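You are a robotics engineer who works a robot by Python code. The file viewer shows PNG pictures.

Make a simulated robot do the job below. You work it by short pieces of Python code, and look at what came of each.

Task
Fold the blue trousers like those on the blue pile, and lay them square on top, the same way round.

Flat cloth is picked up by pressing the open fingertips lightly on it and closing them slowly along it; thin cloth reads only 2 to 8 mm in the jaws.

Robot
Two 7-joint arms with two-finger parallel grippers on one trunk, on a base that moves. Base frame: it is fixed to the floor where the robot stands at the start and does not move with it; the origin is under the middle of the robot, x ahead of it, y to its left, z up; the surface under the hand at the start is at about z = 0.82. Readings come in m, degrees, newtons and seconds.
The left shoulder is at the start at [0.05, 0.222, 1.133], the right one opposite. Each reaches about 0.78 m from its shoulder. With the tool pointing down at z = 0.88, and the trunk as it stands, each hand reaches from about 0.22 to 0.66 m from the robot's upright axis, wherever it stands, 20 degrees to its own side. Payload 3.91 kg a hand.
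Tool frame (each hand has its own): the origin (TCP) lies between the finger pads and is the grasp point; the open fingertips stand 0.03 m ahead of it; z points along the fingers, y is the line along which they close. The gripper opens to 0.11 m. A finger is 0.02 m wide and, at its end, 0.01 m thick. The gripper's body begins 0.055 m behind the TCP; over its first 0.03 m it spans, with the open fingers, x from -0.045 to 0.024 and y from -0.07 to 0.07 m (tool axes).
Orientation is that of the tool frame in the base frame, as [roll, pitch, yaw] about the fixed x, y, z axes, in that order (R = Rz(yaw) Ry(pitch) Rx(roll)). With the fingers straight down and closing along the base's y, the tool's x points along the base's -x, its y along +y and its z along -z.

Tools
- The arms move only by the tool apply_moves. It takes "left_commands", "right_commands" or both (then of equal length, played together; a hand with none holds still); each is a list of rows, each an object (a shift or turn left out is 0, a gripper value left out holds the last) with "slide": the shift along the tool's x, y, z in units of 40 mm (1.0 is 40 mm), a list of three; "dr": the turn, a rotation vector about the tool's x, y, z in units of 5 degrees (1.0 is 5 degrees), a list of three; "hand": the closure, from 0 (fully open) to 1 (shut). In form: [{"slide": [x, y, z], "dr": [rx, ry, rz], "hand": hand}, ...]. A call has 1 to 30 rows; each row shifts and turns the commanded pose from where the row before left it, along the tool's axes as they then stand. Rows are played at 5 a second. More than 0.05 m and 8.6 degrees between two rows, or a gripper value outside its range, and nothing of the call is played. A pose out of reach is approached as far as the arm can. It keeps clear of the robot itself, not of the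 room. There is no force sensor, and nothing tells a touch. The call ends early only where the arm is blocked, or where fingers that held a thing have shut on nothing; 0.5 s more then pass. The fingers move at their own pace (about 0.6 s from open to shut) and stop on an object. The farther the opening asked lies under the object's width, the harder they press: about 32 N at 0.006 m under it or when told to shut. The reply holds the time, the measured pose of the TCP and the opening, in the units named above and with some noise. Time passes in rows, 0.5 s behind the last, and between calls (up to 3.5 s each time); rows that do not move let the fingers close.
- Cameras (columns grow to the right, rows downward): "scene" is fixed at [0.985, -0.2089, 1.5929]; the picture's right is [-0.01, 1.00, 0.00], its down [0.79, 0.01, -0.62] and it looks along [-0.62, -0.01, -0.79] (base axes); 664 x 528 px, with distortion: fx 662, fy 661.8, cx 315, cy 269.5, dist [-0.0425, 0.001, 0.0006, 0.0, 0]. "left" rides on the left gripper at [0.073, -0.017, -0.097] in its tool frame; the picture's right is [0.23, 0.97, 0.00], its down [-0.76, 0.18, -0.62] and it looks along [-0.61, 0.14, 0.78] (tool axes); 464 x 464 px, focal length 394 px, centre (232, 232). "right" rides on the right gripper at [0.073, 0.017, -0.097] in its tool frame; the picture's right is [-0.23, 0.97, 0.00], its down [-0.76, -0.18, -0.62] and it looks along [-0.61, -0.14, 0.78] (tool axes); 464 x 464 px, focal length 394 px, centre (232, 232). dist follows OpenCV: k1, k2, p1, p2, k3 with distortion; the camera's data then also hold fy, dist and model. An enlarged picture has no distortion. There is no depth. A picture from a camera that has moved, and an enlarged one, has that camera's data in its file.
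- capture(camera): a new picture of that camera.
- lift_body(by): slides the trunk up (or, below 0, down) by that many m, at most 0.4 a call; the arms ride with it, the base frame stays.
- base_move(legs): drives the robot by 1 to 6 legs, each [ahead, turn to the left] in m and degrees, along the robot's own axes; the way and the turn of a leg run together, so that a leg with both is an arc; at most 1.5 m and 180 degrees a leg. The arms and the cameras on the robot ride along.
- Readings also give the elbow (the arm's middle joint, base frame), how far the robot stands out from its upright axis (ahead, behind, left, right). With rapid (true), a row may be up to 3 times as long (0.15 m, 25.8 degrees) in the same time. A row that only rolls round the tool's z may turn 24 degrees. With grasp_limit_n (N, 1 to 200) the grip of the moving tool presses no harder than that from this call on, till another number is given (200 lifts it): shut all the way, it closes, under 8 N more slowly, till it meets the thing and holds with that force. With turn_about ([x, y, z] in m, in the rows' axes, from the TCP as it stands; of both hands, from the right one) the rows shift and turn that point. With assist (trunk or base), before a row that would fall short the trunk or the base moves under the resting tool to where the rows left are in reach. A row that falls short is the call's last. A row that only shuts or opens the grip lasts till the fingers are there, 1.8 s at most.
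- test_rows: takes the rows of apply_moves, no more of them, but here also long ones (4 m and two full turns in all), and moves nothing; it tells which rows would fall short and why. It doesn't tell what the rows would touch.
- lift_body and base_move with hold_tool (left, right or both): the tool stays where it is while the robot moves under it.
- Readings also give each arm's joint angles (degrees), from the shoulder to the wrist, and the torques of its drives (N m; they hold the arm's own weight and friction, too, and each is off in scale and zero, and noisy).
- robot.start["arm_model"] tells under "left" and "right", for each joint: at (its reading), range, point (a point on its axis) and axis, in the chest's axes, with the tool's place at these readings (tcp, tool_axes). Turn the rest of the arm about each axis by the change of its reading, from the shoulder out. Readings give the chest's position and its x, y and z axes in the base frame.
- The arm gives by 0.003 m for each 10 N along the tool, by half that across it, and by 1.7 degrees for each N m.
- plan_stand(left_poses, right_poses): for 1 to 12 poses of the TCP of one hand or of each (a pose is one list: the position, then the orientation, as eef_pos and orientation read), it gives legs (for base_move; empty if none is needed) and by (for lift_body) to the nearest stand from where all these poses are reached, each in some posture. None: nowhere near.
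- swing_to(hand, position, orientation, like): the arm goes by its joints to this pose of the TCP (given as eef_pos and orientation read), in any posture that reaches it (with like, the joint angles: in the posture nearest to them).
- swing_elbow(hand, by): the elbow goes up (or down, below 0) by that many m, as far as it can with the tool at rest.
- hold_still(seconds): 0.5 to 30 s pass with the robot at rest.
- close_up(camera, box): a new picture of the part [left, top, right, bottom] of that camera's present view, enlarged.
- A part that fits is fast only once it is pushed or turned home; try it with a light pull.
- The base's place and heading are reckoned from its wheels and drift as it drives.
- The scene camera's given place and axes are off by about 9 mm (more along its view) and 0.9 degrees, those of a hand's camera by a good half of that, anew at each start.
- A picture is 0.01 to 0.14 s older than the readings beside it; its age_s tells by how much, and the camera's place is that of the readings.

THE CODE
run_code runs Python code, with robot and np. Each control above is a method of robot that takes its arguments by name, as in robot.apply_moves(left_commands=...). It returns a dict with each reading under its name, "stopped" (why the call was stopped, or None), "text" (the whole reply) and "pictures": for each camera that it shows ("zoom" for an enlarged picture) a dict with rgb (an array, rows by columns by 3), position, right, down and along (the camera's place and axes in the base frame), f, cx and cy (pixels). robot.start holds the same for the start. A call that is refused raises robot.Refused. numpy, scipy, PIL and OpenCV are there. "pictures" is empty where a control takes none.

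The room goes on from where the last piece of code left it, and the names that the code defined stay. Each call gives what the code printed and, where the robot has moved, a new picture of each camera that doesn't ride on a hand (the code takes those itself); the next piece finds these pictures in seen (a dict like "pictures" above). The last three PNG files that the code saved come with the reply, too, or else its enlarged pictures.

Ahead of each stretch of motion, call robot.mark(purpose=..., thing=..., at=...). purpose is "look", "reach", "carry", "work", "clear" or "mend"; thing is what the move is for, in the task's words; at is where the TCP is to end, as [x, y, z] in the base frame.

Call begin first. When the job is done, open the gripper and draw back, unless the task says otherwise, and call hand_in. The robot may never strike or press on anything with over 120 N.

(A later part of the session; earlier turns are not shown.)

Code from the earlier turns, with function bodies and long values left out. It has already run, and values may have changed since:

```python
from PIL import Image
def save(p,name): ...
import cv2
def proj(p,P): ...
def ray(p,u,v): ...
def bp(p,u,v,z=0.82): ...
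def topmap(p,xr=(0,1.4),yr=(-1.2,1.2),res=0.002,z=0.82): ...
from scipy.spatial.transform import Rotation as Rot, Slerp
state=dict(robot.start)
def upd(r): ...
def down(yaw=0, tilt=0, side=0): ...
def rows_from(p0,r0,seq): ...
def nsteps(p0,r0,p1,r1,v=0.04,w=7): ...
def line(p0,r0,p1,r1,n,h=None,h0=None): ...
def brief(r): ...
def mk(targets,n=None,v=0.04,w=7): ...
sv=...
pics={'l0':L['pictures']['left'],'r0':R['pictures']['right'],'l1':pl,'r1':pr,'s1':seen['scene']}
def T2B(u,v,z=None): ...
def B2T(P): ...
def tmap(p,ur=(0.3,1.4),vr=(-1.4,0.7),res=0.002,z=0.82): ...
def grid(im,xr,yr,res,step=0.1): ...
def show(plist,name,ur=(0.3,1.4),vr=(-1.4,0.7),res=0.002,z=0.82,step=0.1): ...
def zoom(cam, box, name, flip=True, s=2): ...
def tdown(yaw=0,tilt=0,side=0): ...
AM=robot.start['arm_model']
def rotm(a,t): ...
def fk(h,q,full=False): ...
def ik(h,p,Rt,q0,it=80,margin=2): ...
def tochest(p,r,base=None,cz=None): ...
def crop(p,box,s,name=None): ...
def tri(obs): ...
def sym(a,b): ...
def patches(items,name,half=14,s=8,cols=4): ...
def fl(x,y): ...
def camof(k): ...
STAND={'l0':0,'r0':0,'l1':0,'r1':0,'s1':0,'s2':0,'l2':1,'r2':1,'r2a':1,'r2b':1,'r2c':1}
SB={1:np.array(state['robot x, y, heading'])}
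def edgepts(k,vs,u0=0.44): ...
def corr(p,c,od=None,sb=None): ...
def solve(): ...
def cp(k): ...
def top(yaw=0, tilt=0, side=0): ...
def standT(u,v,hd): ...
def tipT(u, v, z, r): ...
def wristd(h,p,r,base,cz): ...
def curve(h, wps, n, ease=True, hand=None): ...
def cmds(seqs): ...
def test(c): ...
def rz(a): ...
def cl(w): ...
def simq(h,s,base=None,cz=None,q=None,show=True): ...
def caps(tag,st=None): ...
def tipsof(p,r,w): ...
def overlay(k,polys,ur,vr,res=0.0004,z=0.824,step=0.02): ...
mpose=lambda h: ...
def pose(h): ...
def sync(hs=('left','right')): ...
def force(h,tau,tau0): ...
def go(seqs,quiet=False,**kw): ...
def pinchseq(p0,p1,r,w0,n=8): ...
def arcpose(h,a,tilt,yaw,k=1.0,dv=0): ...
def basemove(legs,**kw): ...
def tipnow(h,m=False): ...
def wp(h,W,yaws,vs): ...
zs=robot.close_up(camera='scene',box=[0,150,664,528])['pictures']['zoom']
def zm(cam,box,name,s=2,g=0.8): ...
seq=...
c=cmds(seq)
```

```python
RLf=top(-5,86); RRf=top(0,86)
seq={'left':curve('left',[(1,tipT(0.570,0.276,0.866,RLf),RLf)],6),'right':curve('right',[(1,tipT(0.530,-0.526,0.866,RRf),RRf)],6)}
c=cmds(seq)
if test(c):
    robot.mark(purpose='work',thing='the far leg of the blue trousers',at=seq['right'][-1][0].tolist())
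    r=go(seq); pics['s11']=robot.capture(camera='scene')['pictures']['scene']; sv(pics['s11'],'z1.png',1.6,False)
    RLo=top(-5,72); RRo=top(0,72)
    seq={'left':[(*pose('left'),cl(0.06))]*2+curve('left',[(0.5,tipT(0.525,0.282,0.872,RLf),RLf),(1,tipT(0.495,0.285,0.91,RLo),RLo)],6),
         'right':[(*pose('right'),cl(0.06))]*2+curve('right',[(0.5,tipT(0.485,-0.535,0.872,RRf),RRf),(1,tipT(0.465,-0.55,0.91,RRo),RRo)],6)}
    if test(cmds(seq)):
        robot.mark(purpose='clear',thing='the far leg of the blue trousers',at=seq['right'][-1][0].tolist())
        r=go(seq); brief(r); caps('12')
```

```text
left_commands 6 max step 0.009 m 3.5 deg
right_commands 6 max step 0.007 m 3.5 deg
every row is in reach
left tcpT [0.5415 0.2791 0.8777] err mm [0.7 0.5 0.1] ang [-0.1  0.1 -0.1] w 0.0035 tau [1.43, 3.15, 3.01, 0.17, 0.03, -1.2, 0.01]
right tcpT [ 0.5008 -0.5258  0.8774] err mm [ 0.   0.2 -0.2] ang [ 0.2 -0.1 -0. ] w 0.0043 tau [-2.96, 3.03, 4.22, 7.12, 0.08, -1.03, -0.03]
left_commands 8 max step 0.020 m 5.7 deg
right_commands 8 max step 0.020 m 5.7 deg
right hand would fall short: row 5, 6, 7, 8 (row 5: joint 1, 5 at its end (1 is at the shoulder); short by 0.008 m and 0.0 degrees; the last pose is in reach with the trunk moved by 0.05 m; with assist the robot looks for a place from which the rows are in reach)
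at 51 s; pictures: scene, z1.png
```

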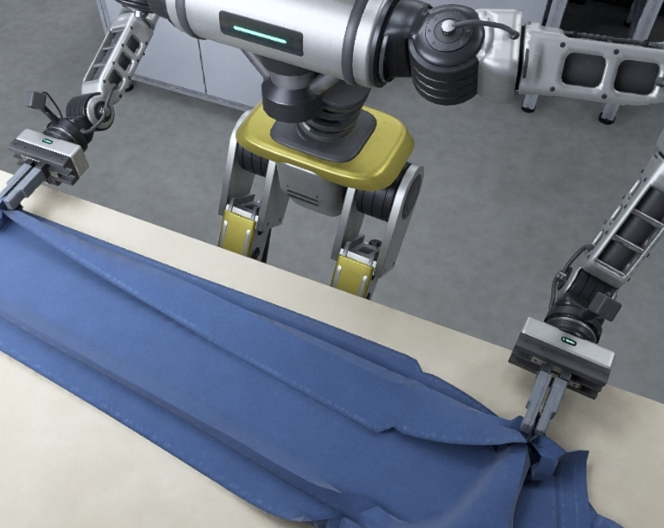

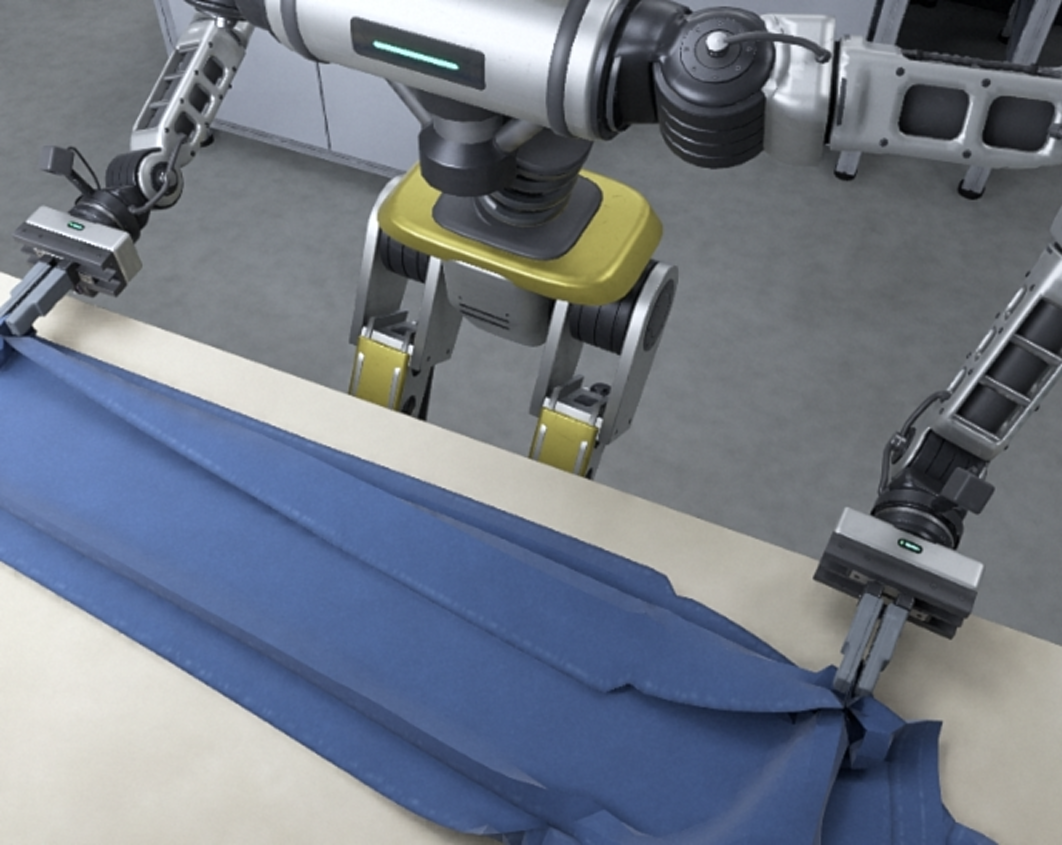

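```python
ok=False
for (u,v,z,yaw,tl) in[(0.48,-0.60,0.90,0,84),(0.48,-0.62,0.90,8,82),(0.49,-0.62,0.91,10,86)]:
    RRo=top(yaw,tl); RLo=top(-5,78)
    seq={'left':[(*pose('left'),cl(0.06))]*2+curve('left',[(0.5,tipT(0.525,0.282,0.872,RLf),RLf),(1,tipT(0.495,0.285,0.90,RLo),RLo)],6),
         'right':[(*pose('right'),cl(0.06))]*2+curve('right',[(0.5,tipT(0.492,-0.542,0.872,RRf),RRf),(1,tipT(u,v,z,RRo),RRo)],6)}
    if test(cmds(seq)): ok=True; break
if ok:
    robot.mark(purpose='clear',thing='the far leg of the blue trousers',at=seq['right'][-1][0].tolist())
    r=go(seq); brief(r); caps('12')
```

```text
left_commands 8 max step 0.017 m 3.3 deg
right_commands 8 max step 0.027 m 0.8 deg
right hand would fall short: row 6, 7, 8 (row 6: joint 1, 5 at its end (1 is at the shoulder); short by 0.021 m and 1.0 degrees; another posture of the arm reaches the last pose; with assist the robot looks for a place from which the rows are in reach)
left_commands 8 max step 0.017 m 3.3 deg
right_commands 8 max step 0.036 m 3.6 deg
right hand would fall short: row 6, 7, 8 (row 6: joint 1, 5 at its end (1 is at the shoulder); short by 0.026 m and 4.0 degrees; another posture of the arm reaches the last pose; with assist the robot looks for a place from which the rows are in reach)
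left_commands 8 max step 0.017 m 3.3 deg
right_commands 8 max step 0.038 m 4.1 deg
right hand would fall short: row 6, 7, 8 (row 6: joint 1, 5 at its end (1 is at the shoulder); short by 0.025 m and 4.0 degrees; another posture of the arm reaches the last pose; with assist the robot looks for a place from which the rows are in reach)
at 51 s; pictures: scene
```

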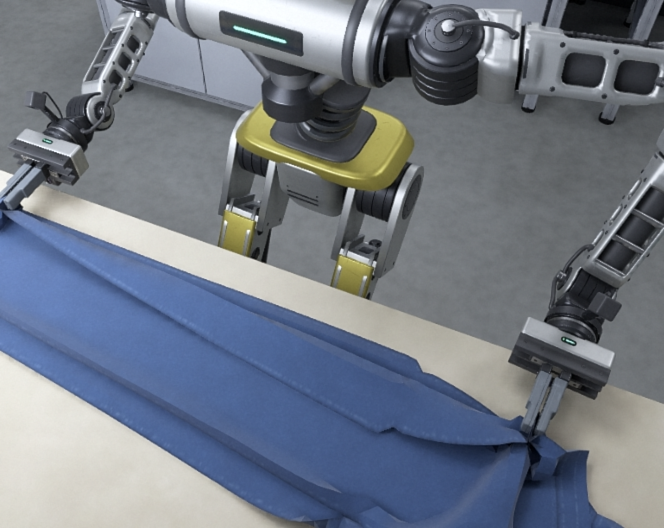

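```python
robot.mark(purpose='clear',thing='the far leg of the blue trousers',at=(pose('right')[0]+T2B(-0.06,0,0)).tolist())
r=go({h:[(*pose(h),cl(0.06))]*2 for h in('left','right')})
r=basemove([[-0.06,0]]); caps('12')
pics['s12']=robot.capture(camera='scene')['pictures']['scene']; STAND['s12']=0
show([cp('s12')],'m2.png',ur=(0.4,0.9),vr=(-0.62,0.48),res=0.0009,z=0.828,step=0.05)
```

```text
left tcpT [0.5416 0.2792 0.8776] err mm [0.7 0.6 0. ] ang [-0.1  0.1  0. ] w 0.0601 tau [1.17, 3.46, 3.77, 0.36, -0.02, -1.03, 0.07]
right tcpT [ 0.5008 -0.5258  0.8775] err mm [ 0.   0.2 -0.1] ang [-0.  -0.1 -0.1] w 0.0595 tau [-2.77, 3.55, 3.84, 7.01, -0.03, -1.08, -0.06]
t 52.8 stopped None
left [0.5545, 0.0719, 0.8776] [178.0, -86.1, -26.0] 0.0601 q [64.3, 105.8, -132.1, 113.9, -96.1, -60.8, -12.6]
right [0.2031, -0.6534, 0.8776] [-179.8, -86.1, -23.1] 0.0595 q [-60.8, 31.9, 16.8, 130.7, -123.5, -15.3, -23.6]
base [0.0861, -0.2149, -26.3] out [0.33, 0.29, 0.57, 0.45] chest [0.0854, -0.2174, 1.1335] trunk [-0.375, 0.107]
standT [ 0.16322359 -0.16417454] -3.3000000000000007
at 53 s; pictures: scene, l.png, r.png, m2.png
```

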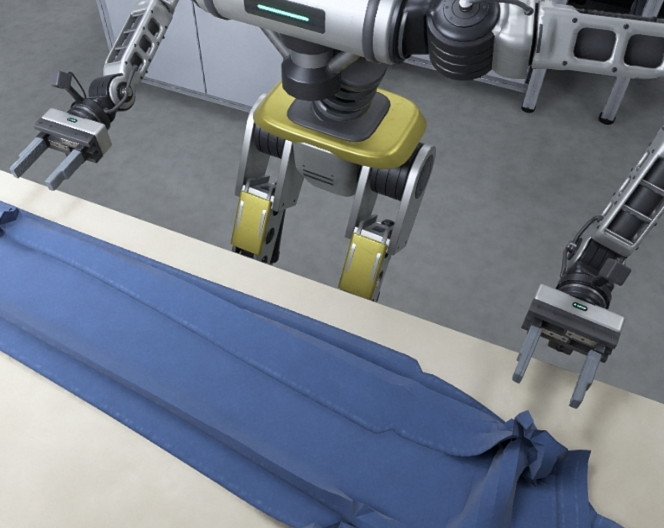

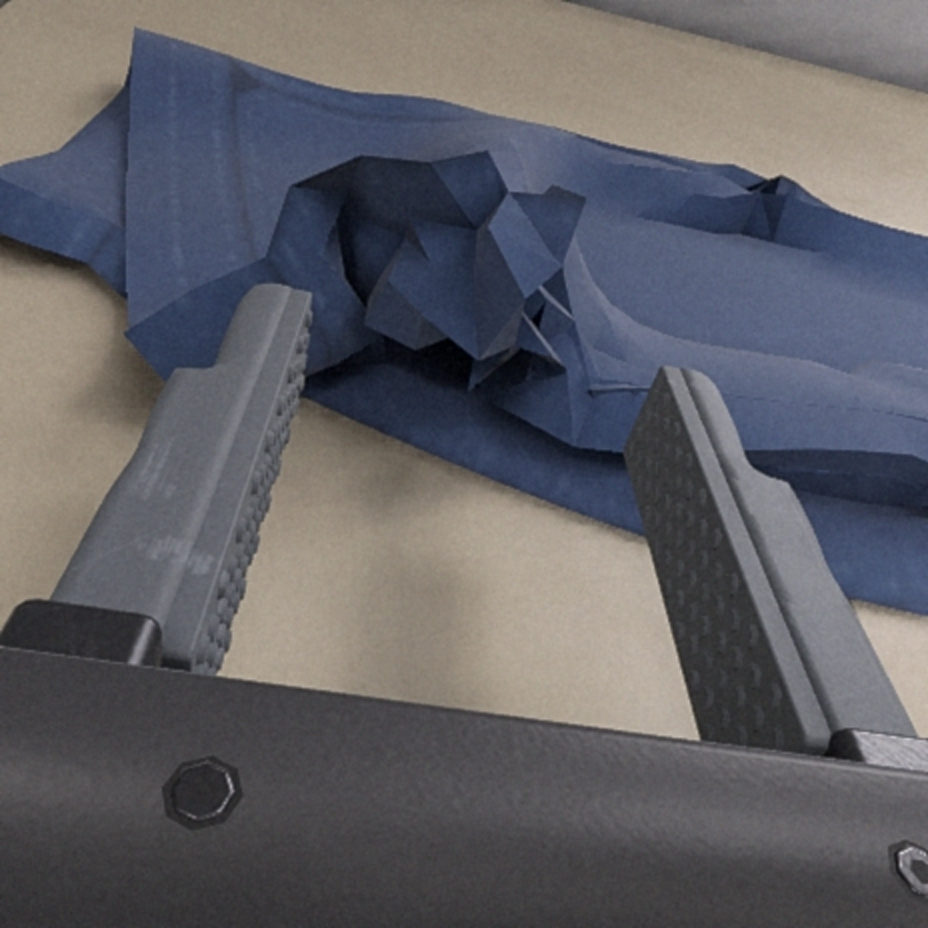

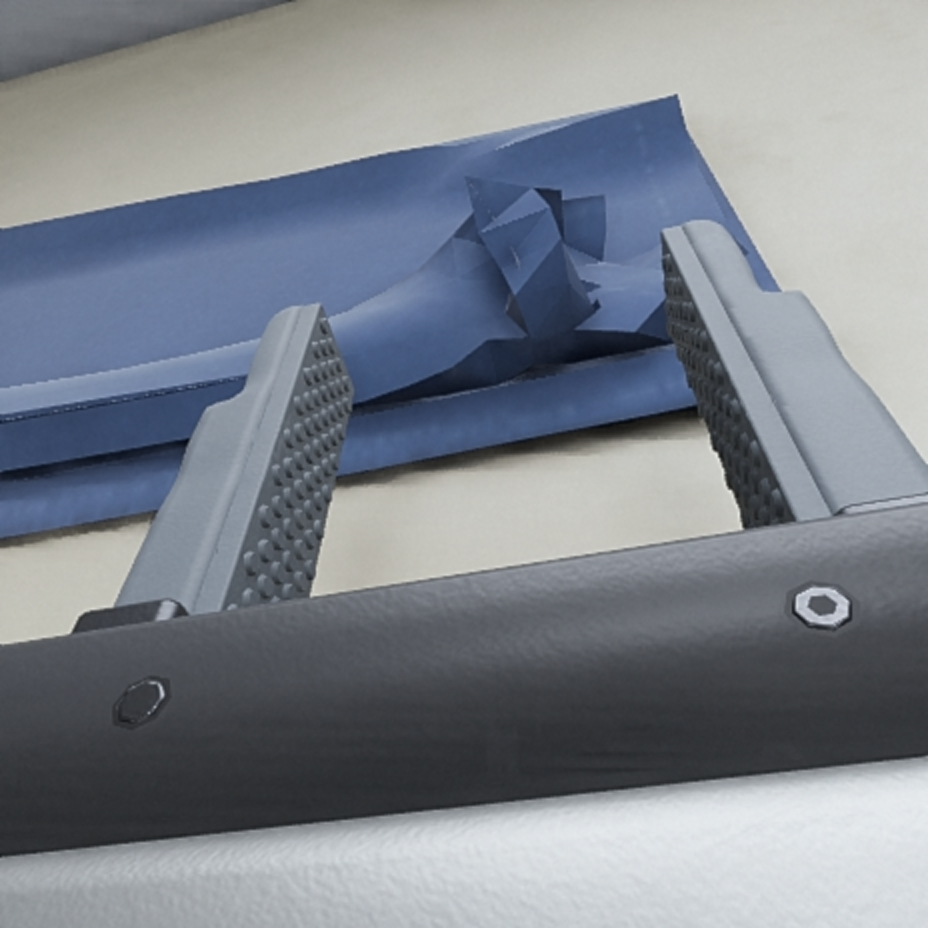

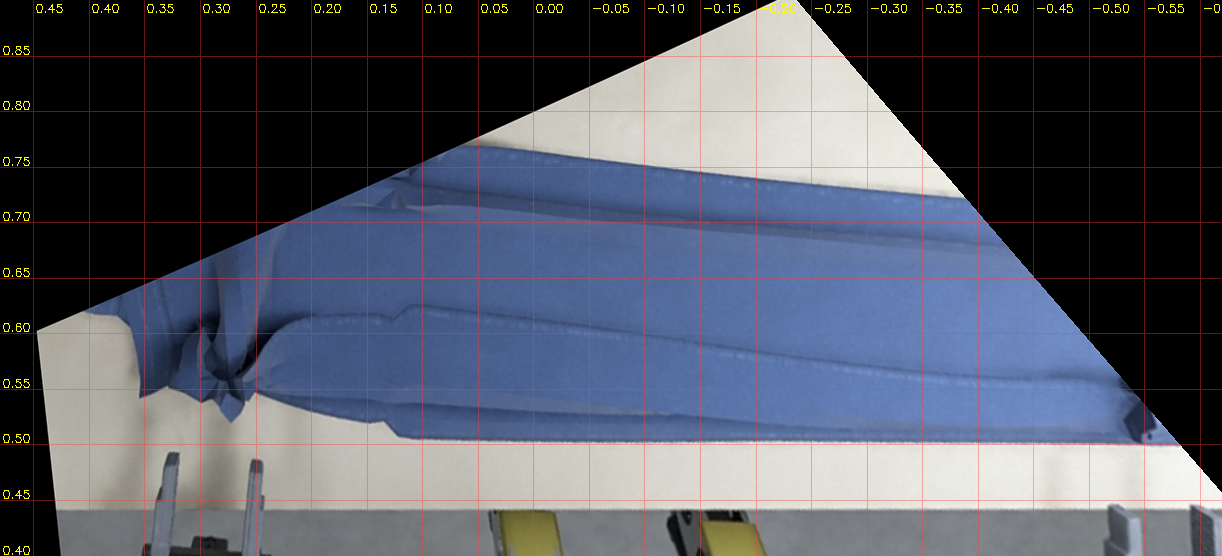

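```python
pics['s12a']=zm('scene',[440,370,640,528],'z1.png',1.6); pics['l12a']=zm('left',[50,20,330,300],'z2.png'); pics['r12a']=zm('right',[180,30,400,250],'z3.png')
STAND['s12a']=0; STAND['l12a']=STAND['r12a']=max(SB)
for nm,o in {'waist top':[(cp('l12'),62,166),(cp('s12'),591,451)]}.items():
    Xp,e=tri(o); print(nm,np.round(B2T(Xp),3),e)
```

```text
waist top [0.553 0.354 0.845] [array([5.4, 1.6]), array([2. , 0.4])]
at 53 s; pictures: z1.png, z2.png, z3.png
```

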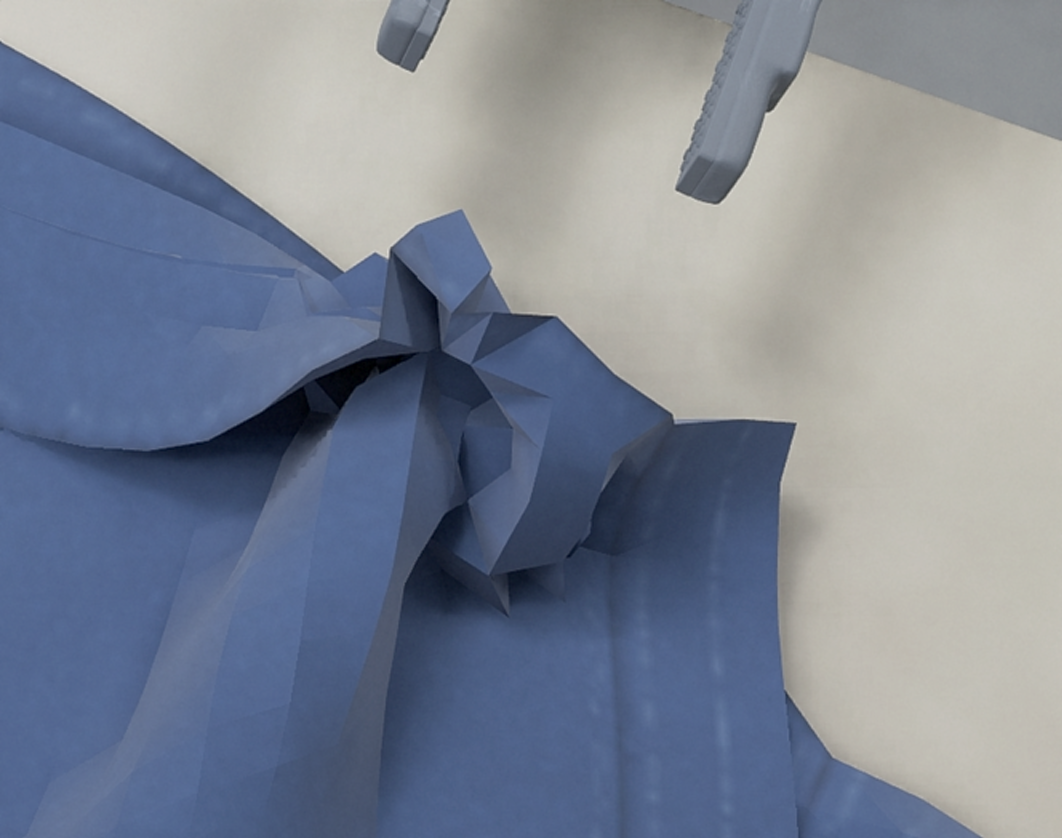

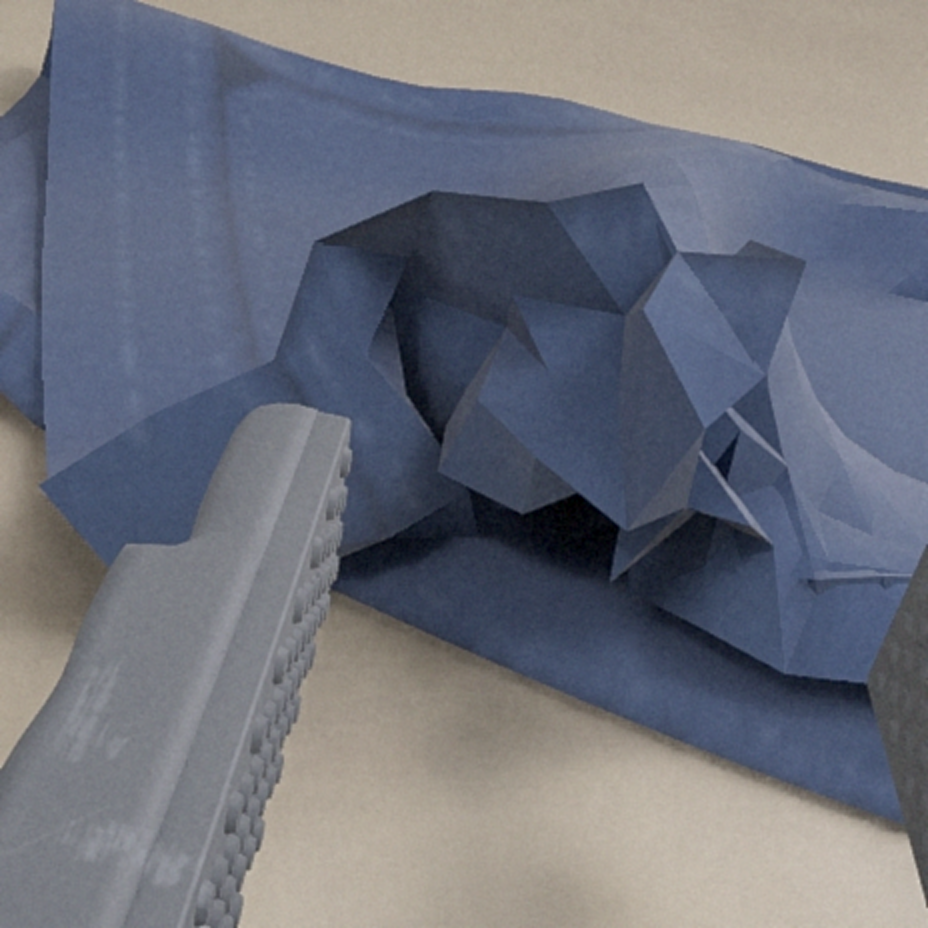

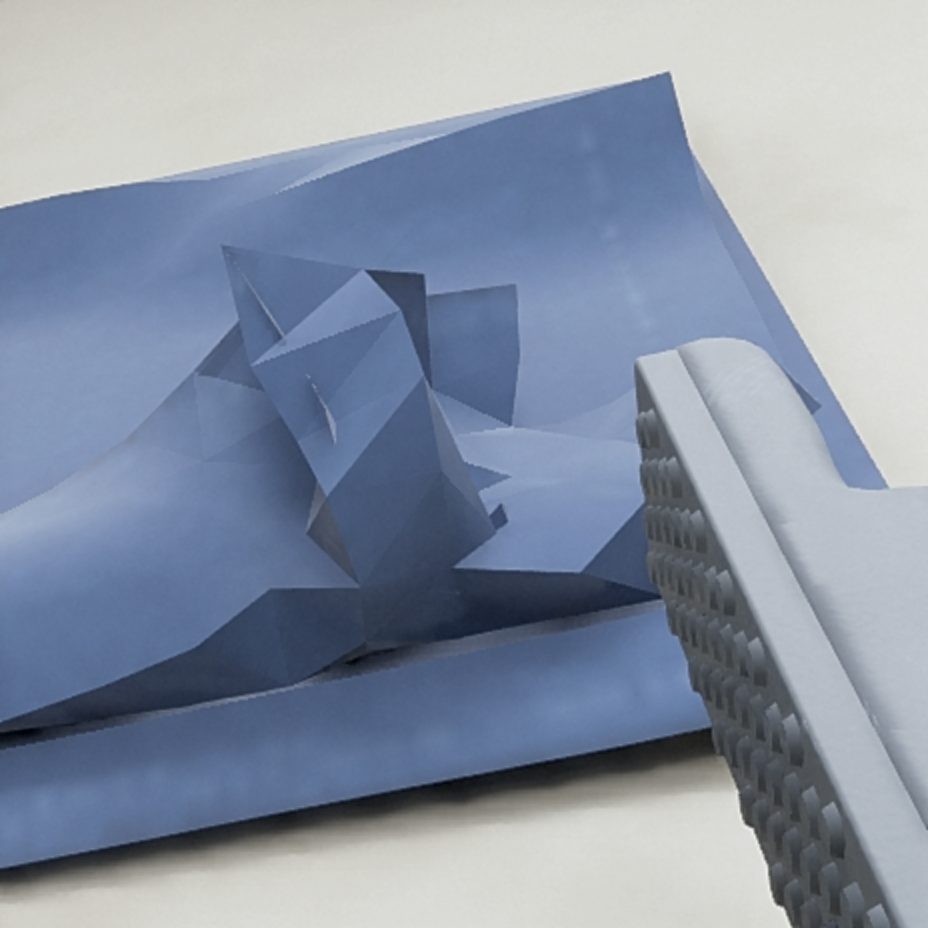

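```python
def look(h,P,Rr,target):
    cpos=np.array([0.073,-0.017 if h=='left' else 0.017,-0.097]); s=1 if h=='left' else -1
    M=np.array([[0.228*s,0.974,0],[-0.761,0.178*s,-0.624],[-0.6075,0.1416*s,0.7816]])
    d=M@(Rr.inv().apply(np.asarray(target)-P)-cpos); return np.round(232+394*d[:2]/d[2]),np.round(B2T(P+Rr.apply(cpos)),3)
for (u,v,z,yaw,tl) in[(0.45,-0.62,0.885,-55,88),(0.46,-0.64,0.885,-50,90),(0.45,-0.62,0.89,-55,95)]:
    Rr=top(yaw,tl); P=T2B(u,v,z)
    print([look('right',P,Rr,T2B(*t)) for t in[(0.51,-0.77,0.84),(0.62,-0.75,0.84),(0.85,-0.78,0.84),(0.51,-1.02,0.84)]])
    seq={'right':curve('right',[(1,P,Rr)],10,hand=([0,1],[cl(0.06),0]))}; test(cmds(seq))
```

```text
[(array([299., 117.]), array([ 0.382, -0.552,  0.961])), (array([164., 120.]), array([ 0.382, -0.552,  0.961])), (array([41., 94.]), array([ 0.382, -0.552,  0.961])), (array([412.,  -0.]), array([ 0.382, -0.552,  0.961]))]
right_commands 10 max step 0.012 m 6.8 deg
right hand would fall short: row 5, 6, 7, 8, 9, 10 (row 5: the arm would meet the robot's body; short by 0.01 m and 6.0 degrees; another posture of the arm reaches the last pose; with assist the robot looks for a place from which the rows are in reach)
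[(array([319., 139.]), array([ 0.385, -0.577,  0.958])), (array([180., 134.]), array([ 0.385, -0.577,  0.958])), (array([ 66., 100.]), array([ 0.385, -0.577,  0.958])), (array([455.,  15.]), array([ 0.385, -0.577,  0.958]))]
right_commands 10 max step 0.015 m 6.2 deg
right hand would fall short: row 6, 7, 8, 9, 10 (row 6: the arm would meet the robot's body; short by 0.015 m and 6.0 degrees; another posture of the arm reaches the last pose; with assist the robot looks for a place from which the rows are in reach)
[(array([304., 153.]), array([ 0.377, -0.545,  0.954])), (array([175., 156.]), array([ 0.377, -0.545,  0.954])), (array([ 60., 134.]), array([ 0.377, -0.545,  0.954])), (array([412.,  52.]), array([ 0.377, -0.545,  0.954]))]
right_commands 10 max step 0.012 m 6.9 deg
every row is in reach
at 53 s; pictures: scene
```

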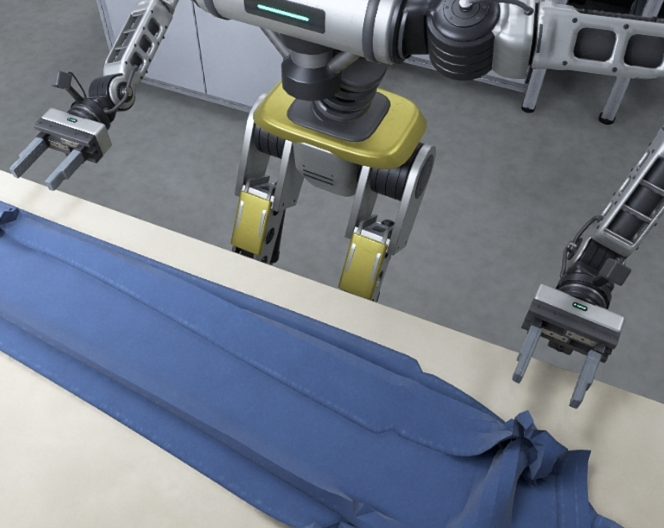

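```python
Rr=top(-50,95); P=T2B(0.45,-0.625,0.893)
seq={'right':curve('right',[(1,P,Rr)],9,hand=([0,1],[cl(0.06),0]))}
if test(cmds(seq)):
    robot.mark(purpose='look',thing='the blue pile',at=P.tolist())
    r=go(seq); brief(r)
    pics['r13']=robot.capture(camera='right')['pictures']['right']; STAND['r13']=max(SB); sv(pics['r13'],'r.png',flip=False)
    zm('right',[260,90,400,230],'z1.png',g=0.6); zm('right',[120,100,280,260],'z2.png',g=0.6)
```

```text
right_commands 9 max step 0.014 m 7.0 deg
every row is in reach
right tcpT [ 0.4497 -0.625   0.8929] err mm [-0.3  0.  -0.1] ang [ 0.2  0.2 -0. ] w 0.11 tau [-0.23, 1.9, 1.69, 8.95, -0.46, -0.02, -0.08]
t 55.8 stopped None
left [0.5543, 0.0721, 0.8775] [178.1, -86.0, -26.1] 0.0601 q [64.3, 105.8, -132.0, 114.0, -96.1, -60.7, -12.6]
right [0.1698, -0.751, 0.8929] [1.3, -85.2, 105.7] 0.11 q [-33.3, 0.3, 17.9, 126.5, -82.0, -32.6, -90.8]
base [0.0858, -0.2147, -26.3] out [0.38, 0.29, 0.57, 0.51] chest [0.0854, -0.2173, 1.1332] trunk [-0.375, 0.107]
at 56 s; pictures: scene, r.png, z1.png, z2.png
```

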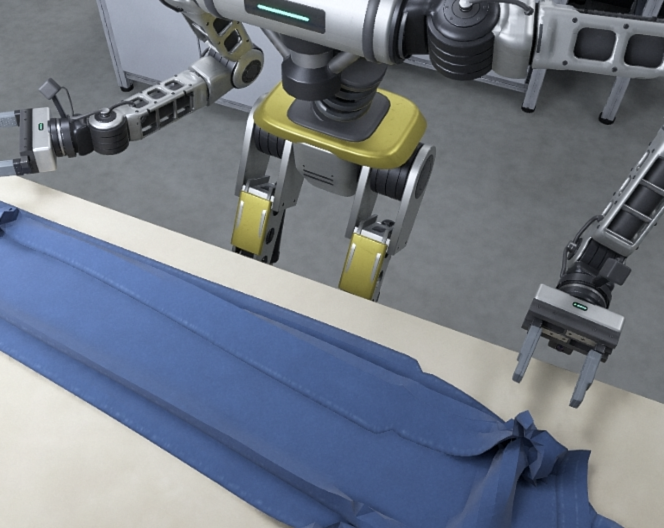

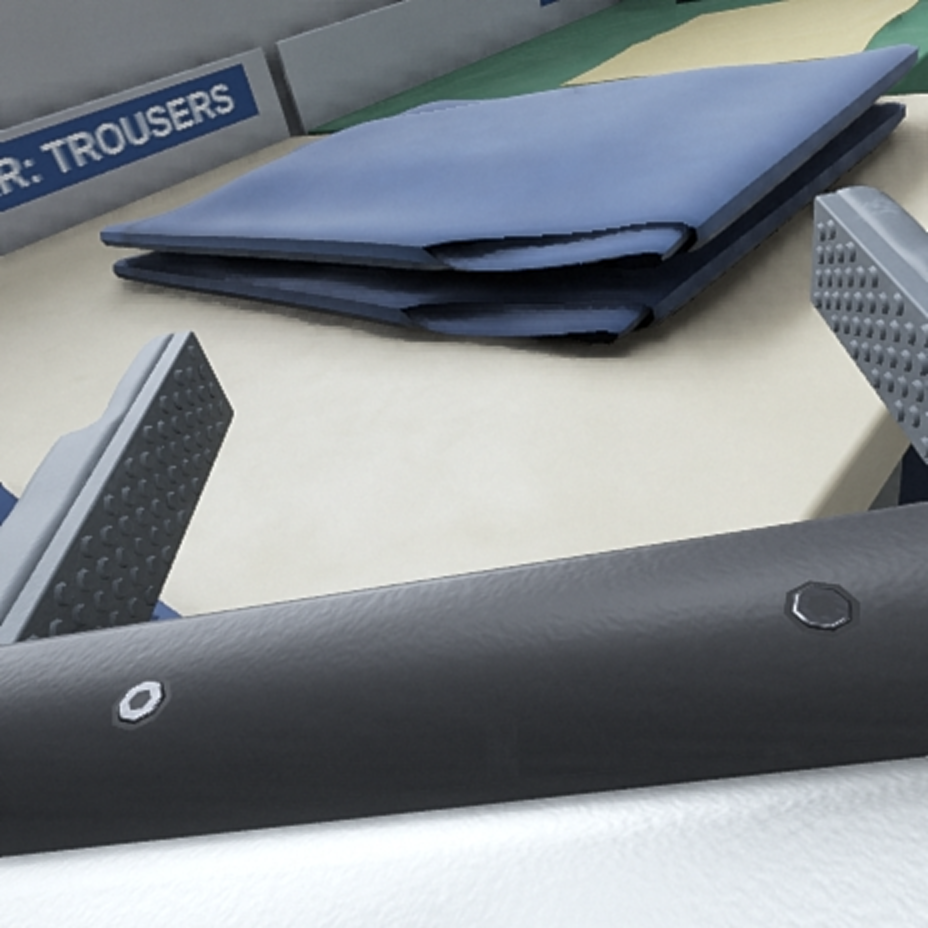

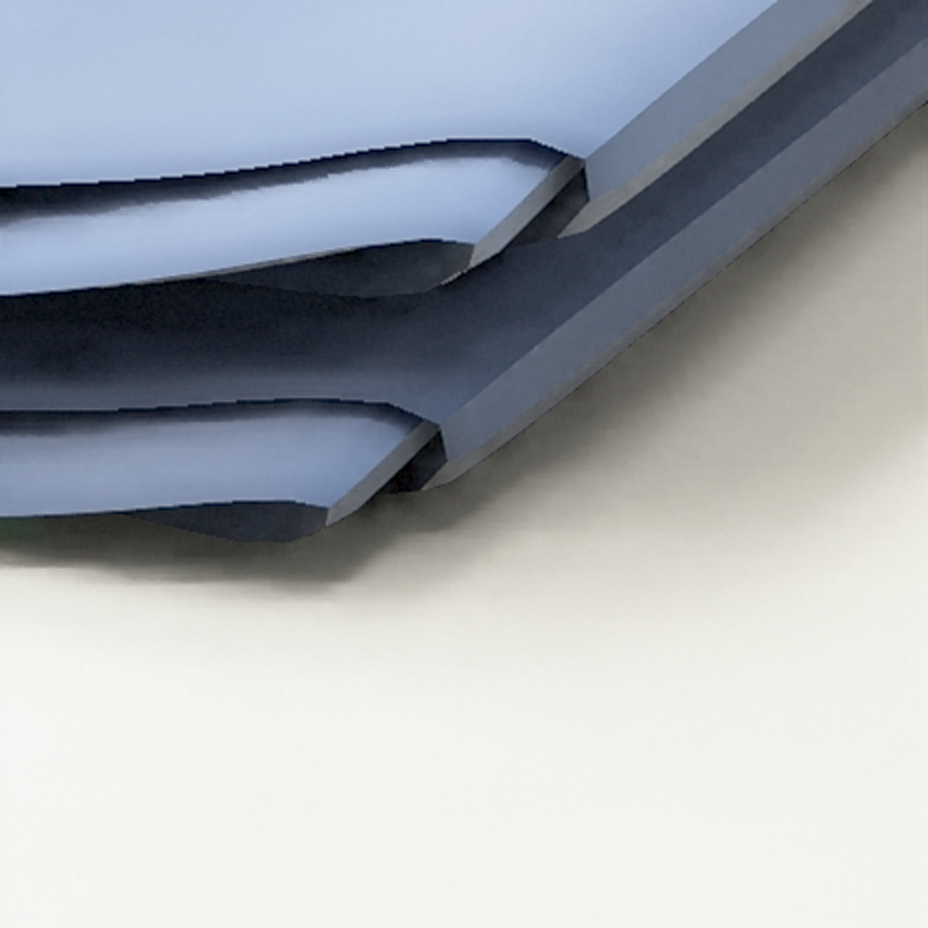

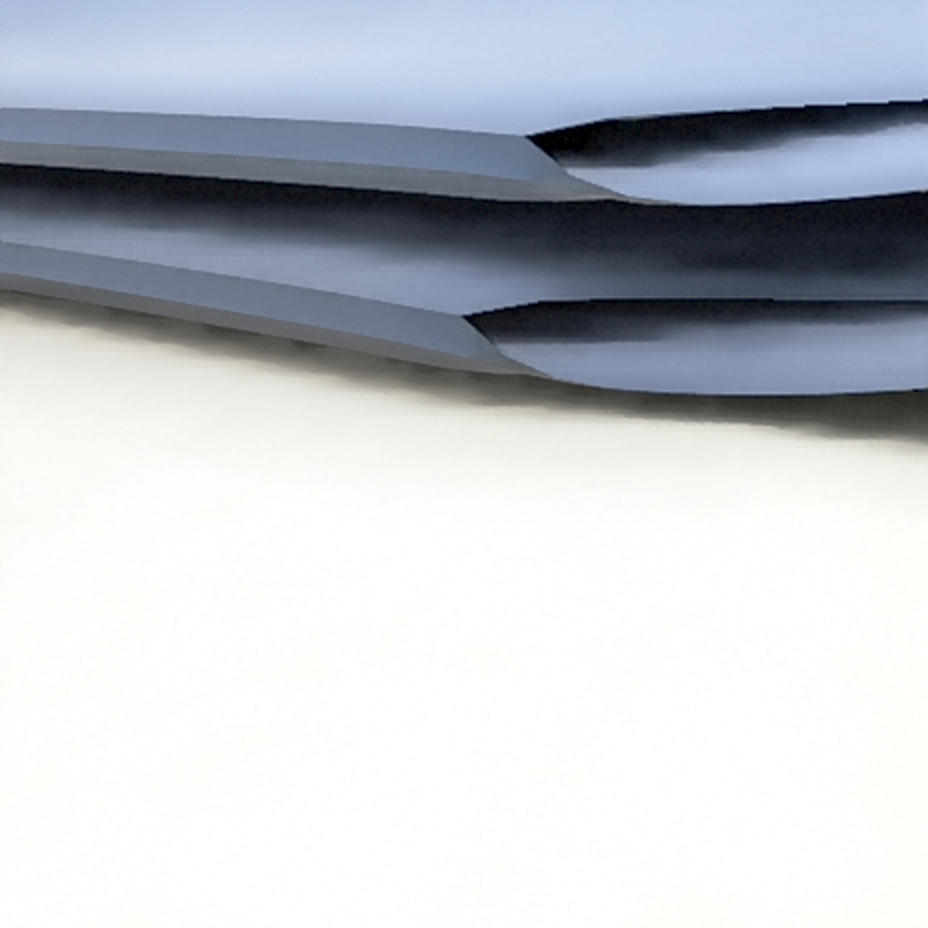

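```python
pics['r13a']=zm('right',[290,95,366,171],'z1.png',g=0.5); pics['r13b']=zm('right',[400,10,464,74],'z2.png',g=0.5); pics['r13c']=zm('right',[40,90,130,180],'z3.png',g=0.5)
for k in('r13a','r13b','r13c'): STAND[k]=max(SB)
def z1raw(x,y): return 260+(x+0.5)*140/928-0.5,90+(y+0.5)*140/928-0.5
def z2raw(x,y): return 120+(x+0.5)*160/928-0.5,100+(y+0.5)*160/928-0.5
def r2raw(x,y): return fl(240+x/4.64,720+y/4.64)
for nm,o in {'A':[(cp('r13'),*z1raw(583,158)),(cp('r2'),*r2raw(822,395))],'A2':[(cp('r13'),*z1raw(440,425)),(cp('r2'),*r2raw(711,532))],
 'in1':[(cp('r13'),*z1raw(472,245)),(cp('r2'),*r2raw(760,490))],'in2':[(cp('r13'),*z1raw(327,510)),(cp('r2'),*r2raw(675,626))],
 'cr':[(cp('r13'),*z2raw(527,136)),(cp('r2'),*r2raw(120,393))],'cr2':[(cp('r13'),*z2raw(463,316)),(cp('r2'),*r2raw(50,498))],
 'NR':[(cp('r13'),456,22.5),(cp('r2'),*fl(360+650/4.64,510+185/4.64))],'NR2':[(cp('r13'),451,51),(cp('r2'),*fl(360+632/4.64,510+318/4.64))],
 'WL':[(cp('r13'),51,115.5),(cp('r3'),*fl(287,718))],'tab':[(cp('r13'),440,200),(cp('r13'),440,200.01)]}.items():
    try: Xp,e=tri(o); print(nm,np.round(B2T(Xp),4),e)
    except Exception as ex: pass
print(B2T(bp(cp('r13'),425,228,0.82)))
```

```text
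A [ 0.5078 -0.7849  0.8552] [array([ 0.7, -0.1]), array([ 0.4, -0.1])]
A2 [ 0.5206 -0.7706  0.8306] [array([-1.9,  0.3]), array([-0.8,  0.3])]
in1 [ 0.5125 -0.7702  0.8516] [array([ 0.5, -0.1]), array([ 0.3, -0.1])]
in2 [ 0.5231 -0.7557  0.8279] [array([ 1.1, -0.2]), array([ 0.6, -0.2])]
cr [ 0.6101 -0.7535  0.8558] [array([ 1. , -0.3]), array([ 0.7, -0.3])]
cr2 [ 0.622  -0.7434  0.8323] [array([ 1.1, -0.3]), array([ 0.7, -0.4])]
NR [ 0.5153 -1.025   0.8567] [array([ 2.1, -0.4]), array([ 1.1, -0. ])]
NR2 [ 0.5142 -1.0102  0.8333] [array([ 1.4, -0.2]), array([ 0.8, -0. ])]
WL [ 0.8879 -0.7412  0.8548] [array([-0.9,  0.5]), array([-0.6,  0.5])]
tab [ 0.3739 -0.5483  0.9516] [array([-0.,  0.]), array([-0.,  0.])]
[ 0.43434157 -0.72441498  0.82      ]
at 56 s; pictures: z1.png, z2.png, z3.png
```

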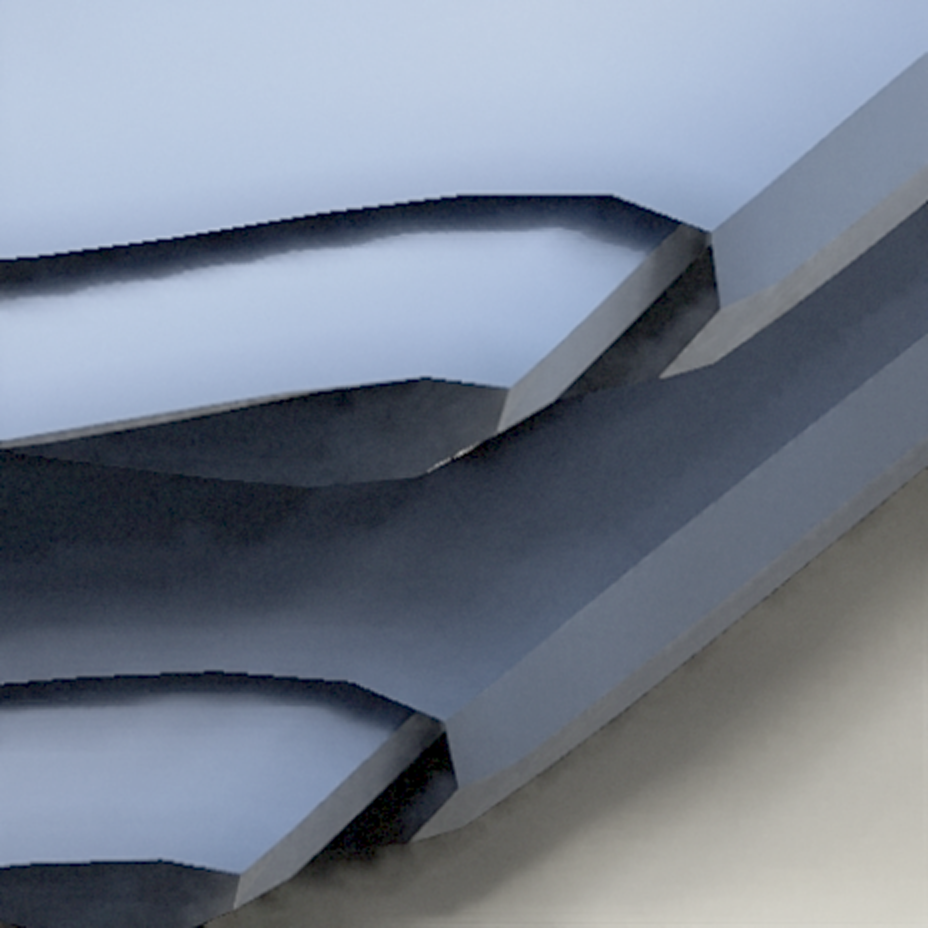

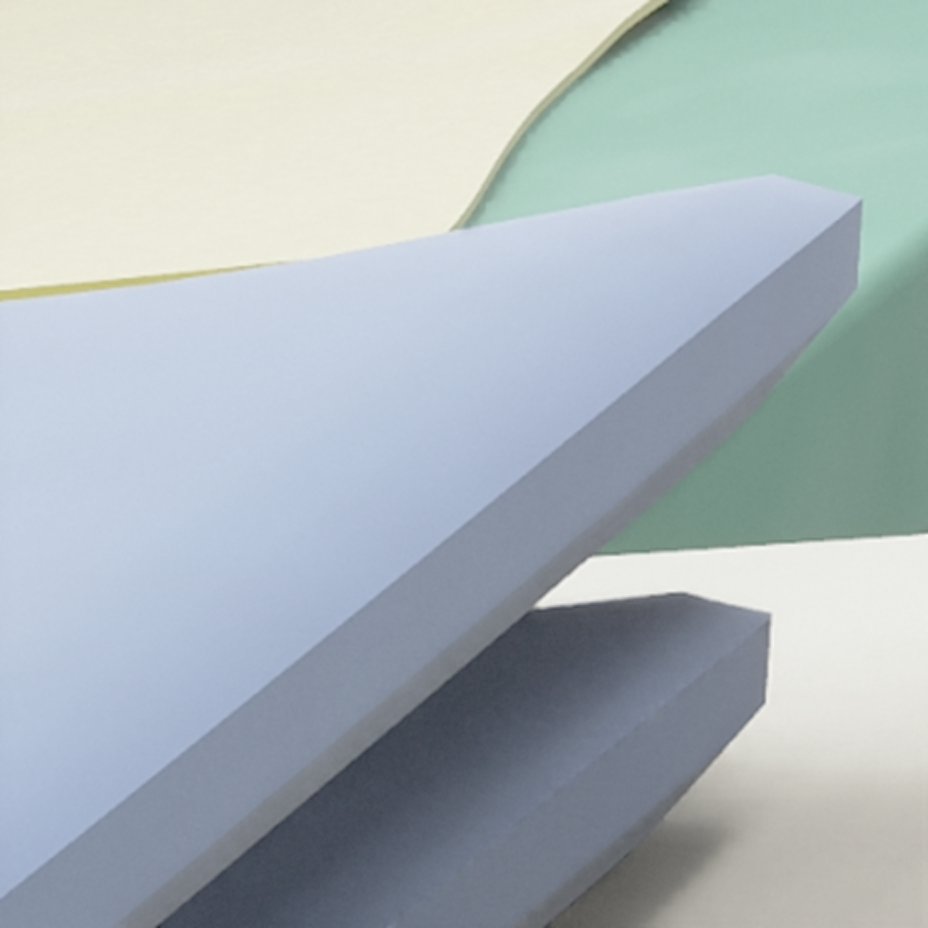

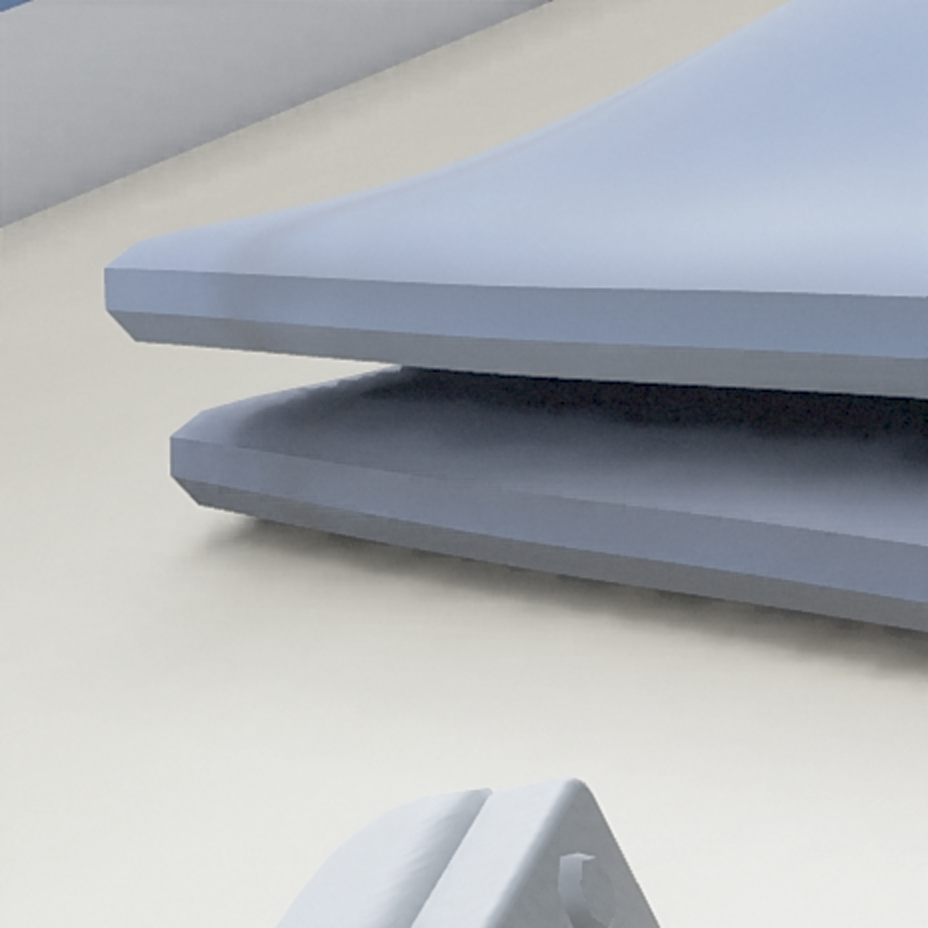

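```python
def ori(camaz,tilt=0,tiltaz=0):
    # table axes: camera toward azimuth camaz when upright; fingers leaned by tilt toward azimuth tiltaz
    ax=T2B(-np.sin(np.radians(tiltaz)),np.cos(np.radians(tiltaz)),0)
    return Rot.from_rotvec(-np.radians(tilt)*ax)*top(camaz,0)
def ctip(u,v,z,r_,d=0.03): return T2B(u,v,z)-r_.apply([0,0,d])
def margin(h,q):
    lo,hi=np.array(AM[h]['range']).T; return np.minimum(q-lo,hi-q)
rng=np.random.default_rng(0)
def bestik(h,p,r_,base=None,cz=None,seeds=None):
    best=None
    for q0 in seeds or [[80,50,-90,80,-90,60,0],[80,50,-90,80,-90,60,90],[80,50,-90,80,-90,60,-90],[40,40,-50,100,-100,70,0],[100,80,-100,120,-100,80,0]]:
        q,e,a=ik(h,*tochest(p,r_,base,cz),q0)
        sc=(e>0.002 or a>1,-margin(h,q).min(),e)
        if best is None or sc<best[0]: best=(sc,q,e)
    return np.round(best[1]),round(best[2],3)
for u0 in(0.163,0.22):
    base=standT(u0,-0.166,-3.3); print(u0)
    for h,az,(u,v,z,tl) in[('left',-90,(0.625,0.215,0.835,-40)),('left',-90,(0.625,0.215,0.835,-50)),('left',-90,(0.79,0.21,1.07,0)),('left',-90,(0.52,0.21,0.84,30)),('right',-90,(0.55,-0.57,0.84,-30)),('right',-90,(0.78,-0.58,1.06,0)),('right',-90,(0.50,-0.58,0.84,30))]:
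        r_=ori(az,tl); print(h,u,tl,*bestik(h,ctip(u,v,z,r_),r_,base))
zm('scene',[330,370,560,528],'z1.png',1.6); pics['l13']=zm('left',[230,60,464,294],'z2.png'); STAND['l13']=max(SB)
```

```text
0.163
left 0.625 -40 [  82.   31. -114.   26.  -70.  111.  -94.] 0.0
left 0.625 -50 [  82.   24. -145.   18.  -44.  113. -101.] 0.014
left 0.79 0 [107.  28. -93.  19. -90. 103. -95.] 0.014
left 0.52 30 [  25.  107.  -61.  135. -138.   35.  -26.] 0.0
right 0.55 -30 [  85.   51. -103.   69.  -80.  103.  105.] 0.0
right 0.78 0 [105.  24. -96.  19. -86.  99.  82.] 0.028
right 0.5 30 [  91.  102. -114.  129. -123.   46.  125.] 0.0
0.22
left 0.625 -40 [  85.   50. -110.   60.  -72.  107.  -78.] 0.0
left 0.625 -50 [  87.   37. -131.   44.  -57.  111.  -88.] 0.0
left 0.79 0 [110.  42. -96.  47. -85. 106. -82.] 0.0
left 0.52 30 [  86.  119. -116.  142. -133.   45.  -50.] 0.001
right 0.55 -30 [  86.   62. -104.   87.  -80.  100.  111.] 0.0
right 0.78 0 [107.  31. -95.  31. -86. 104.  86.] 0.0
right 0.5 30 [  94.  117. -119.  137. -124.   47.  117.] 0.0
at 56 s; pictures: z1.png, z2.png
```

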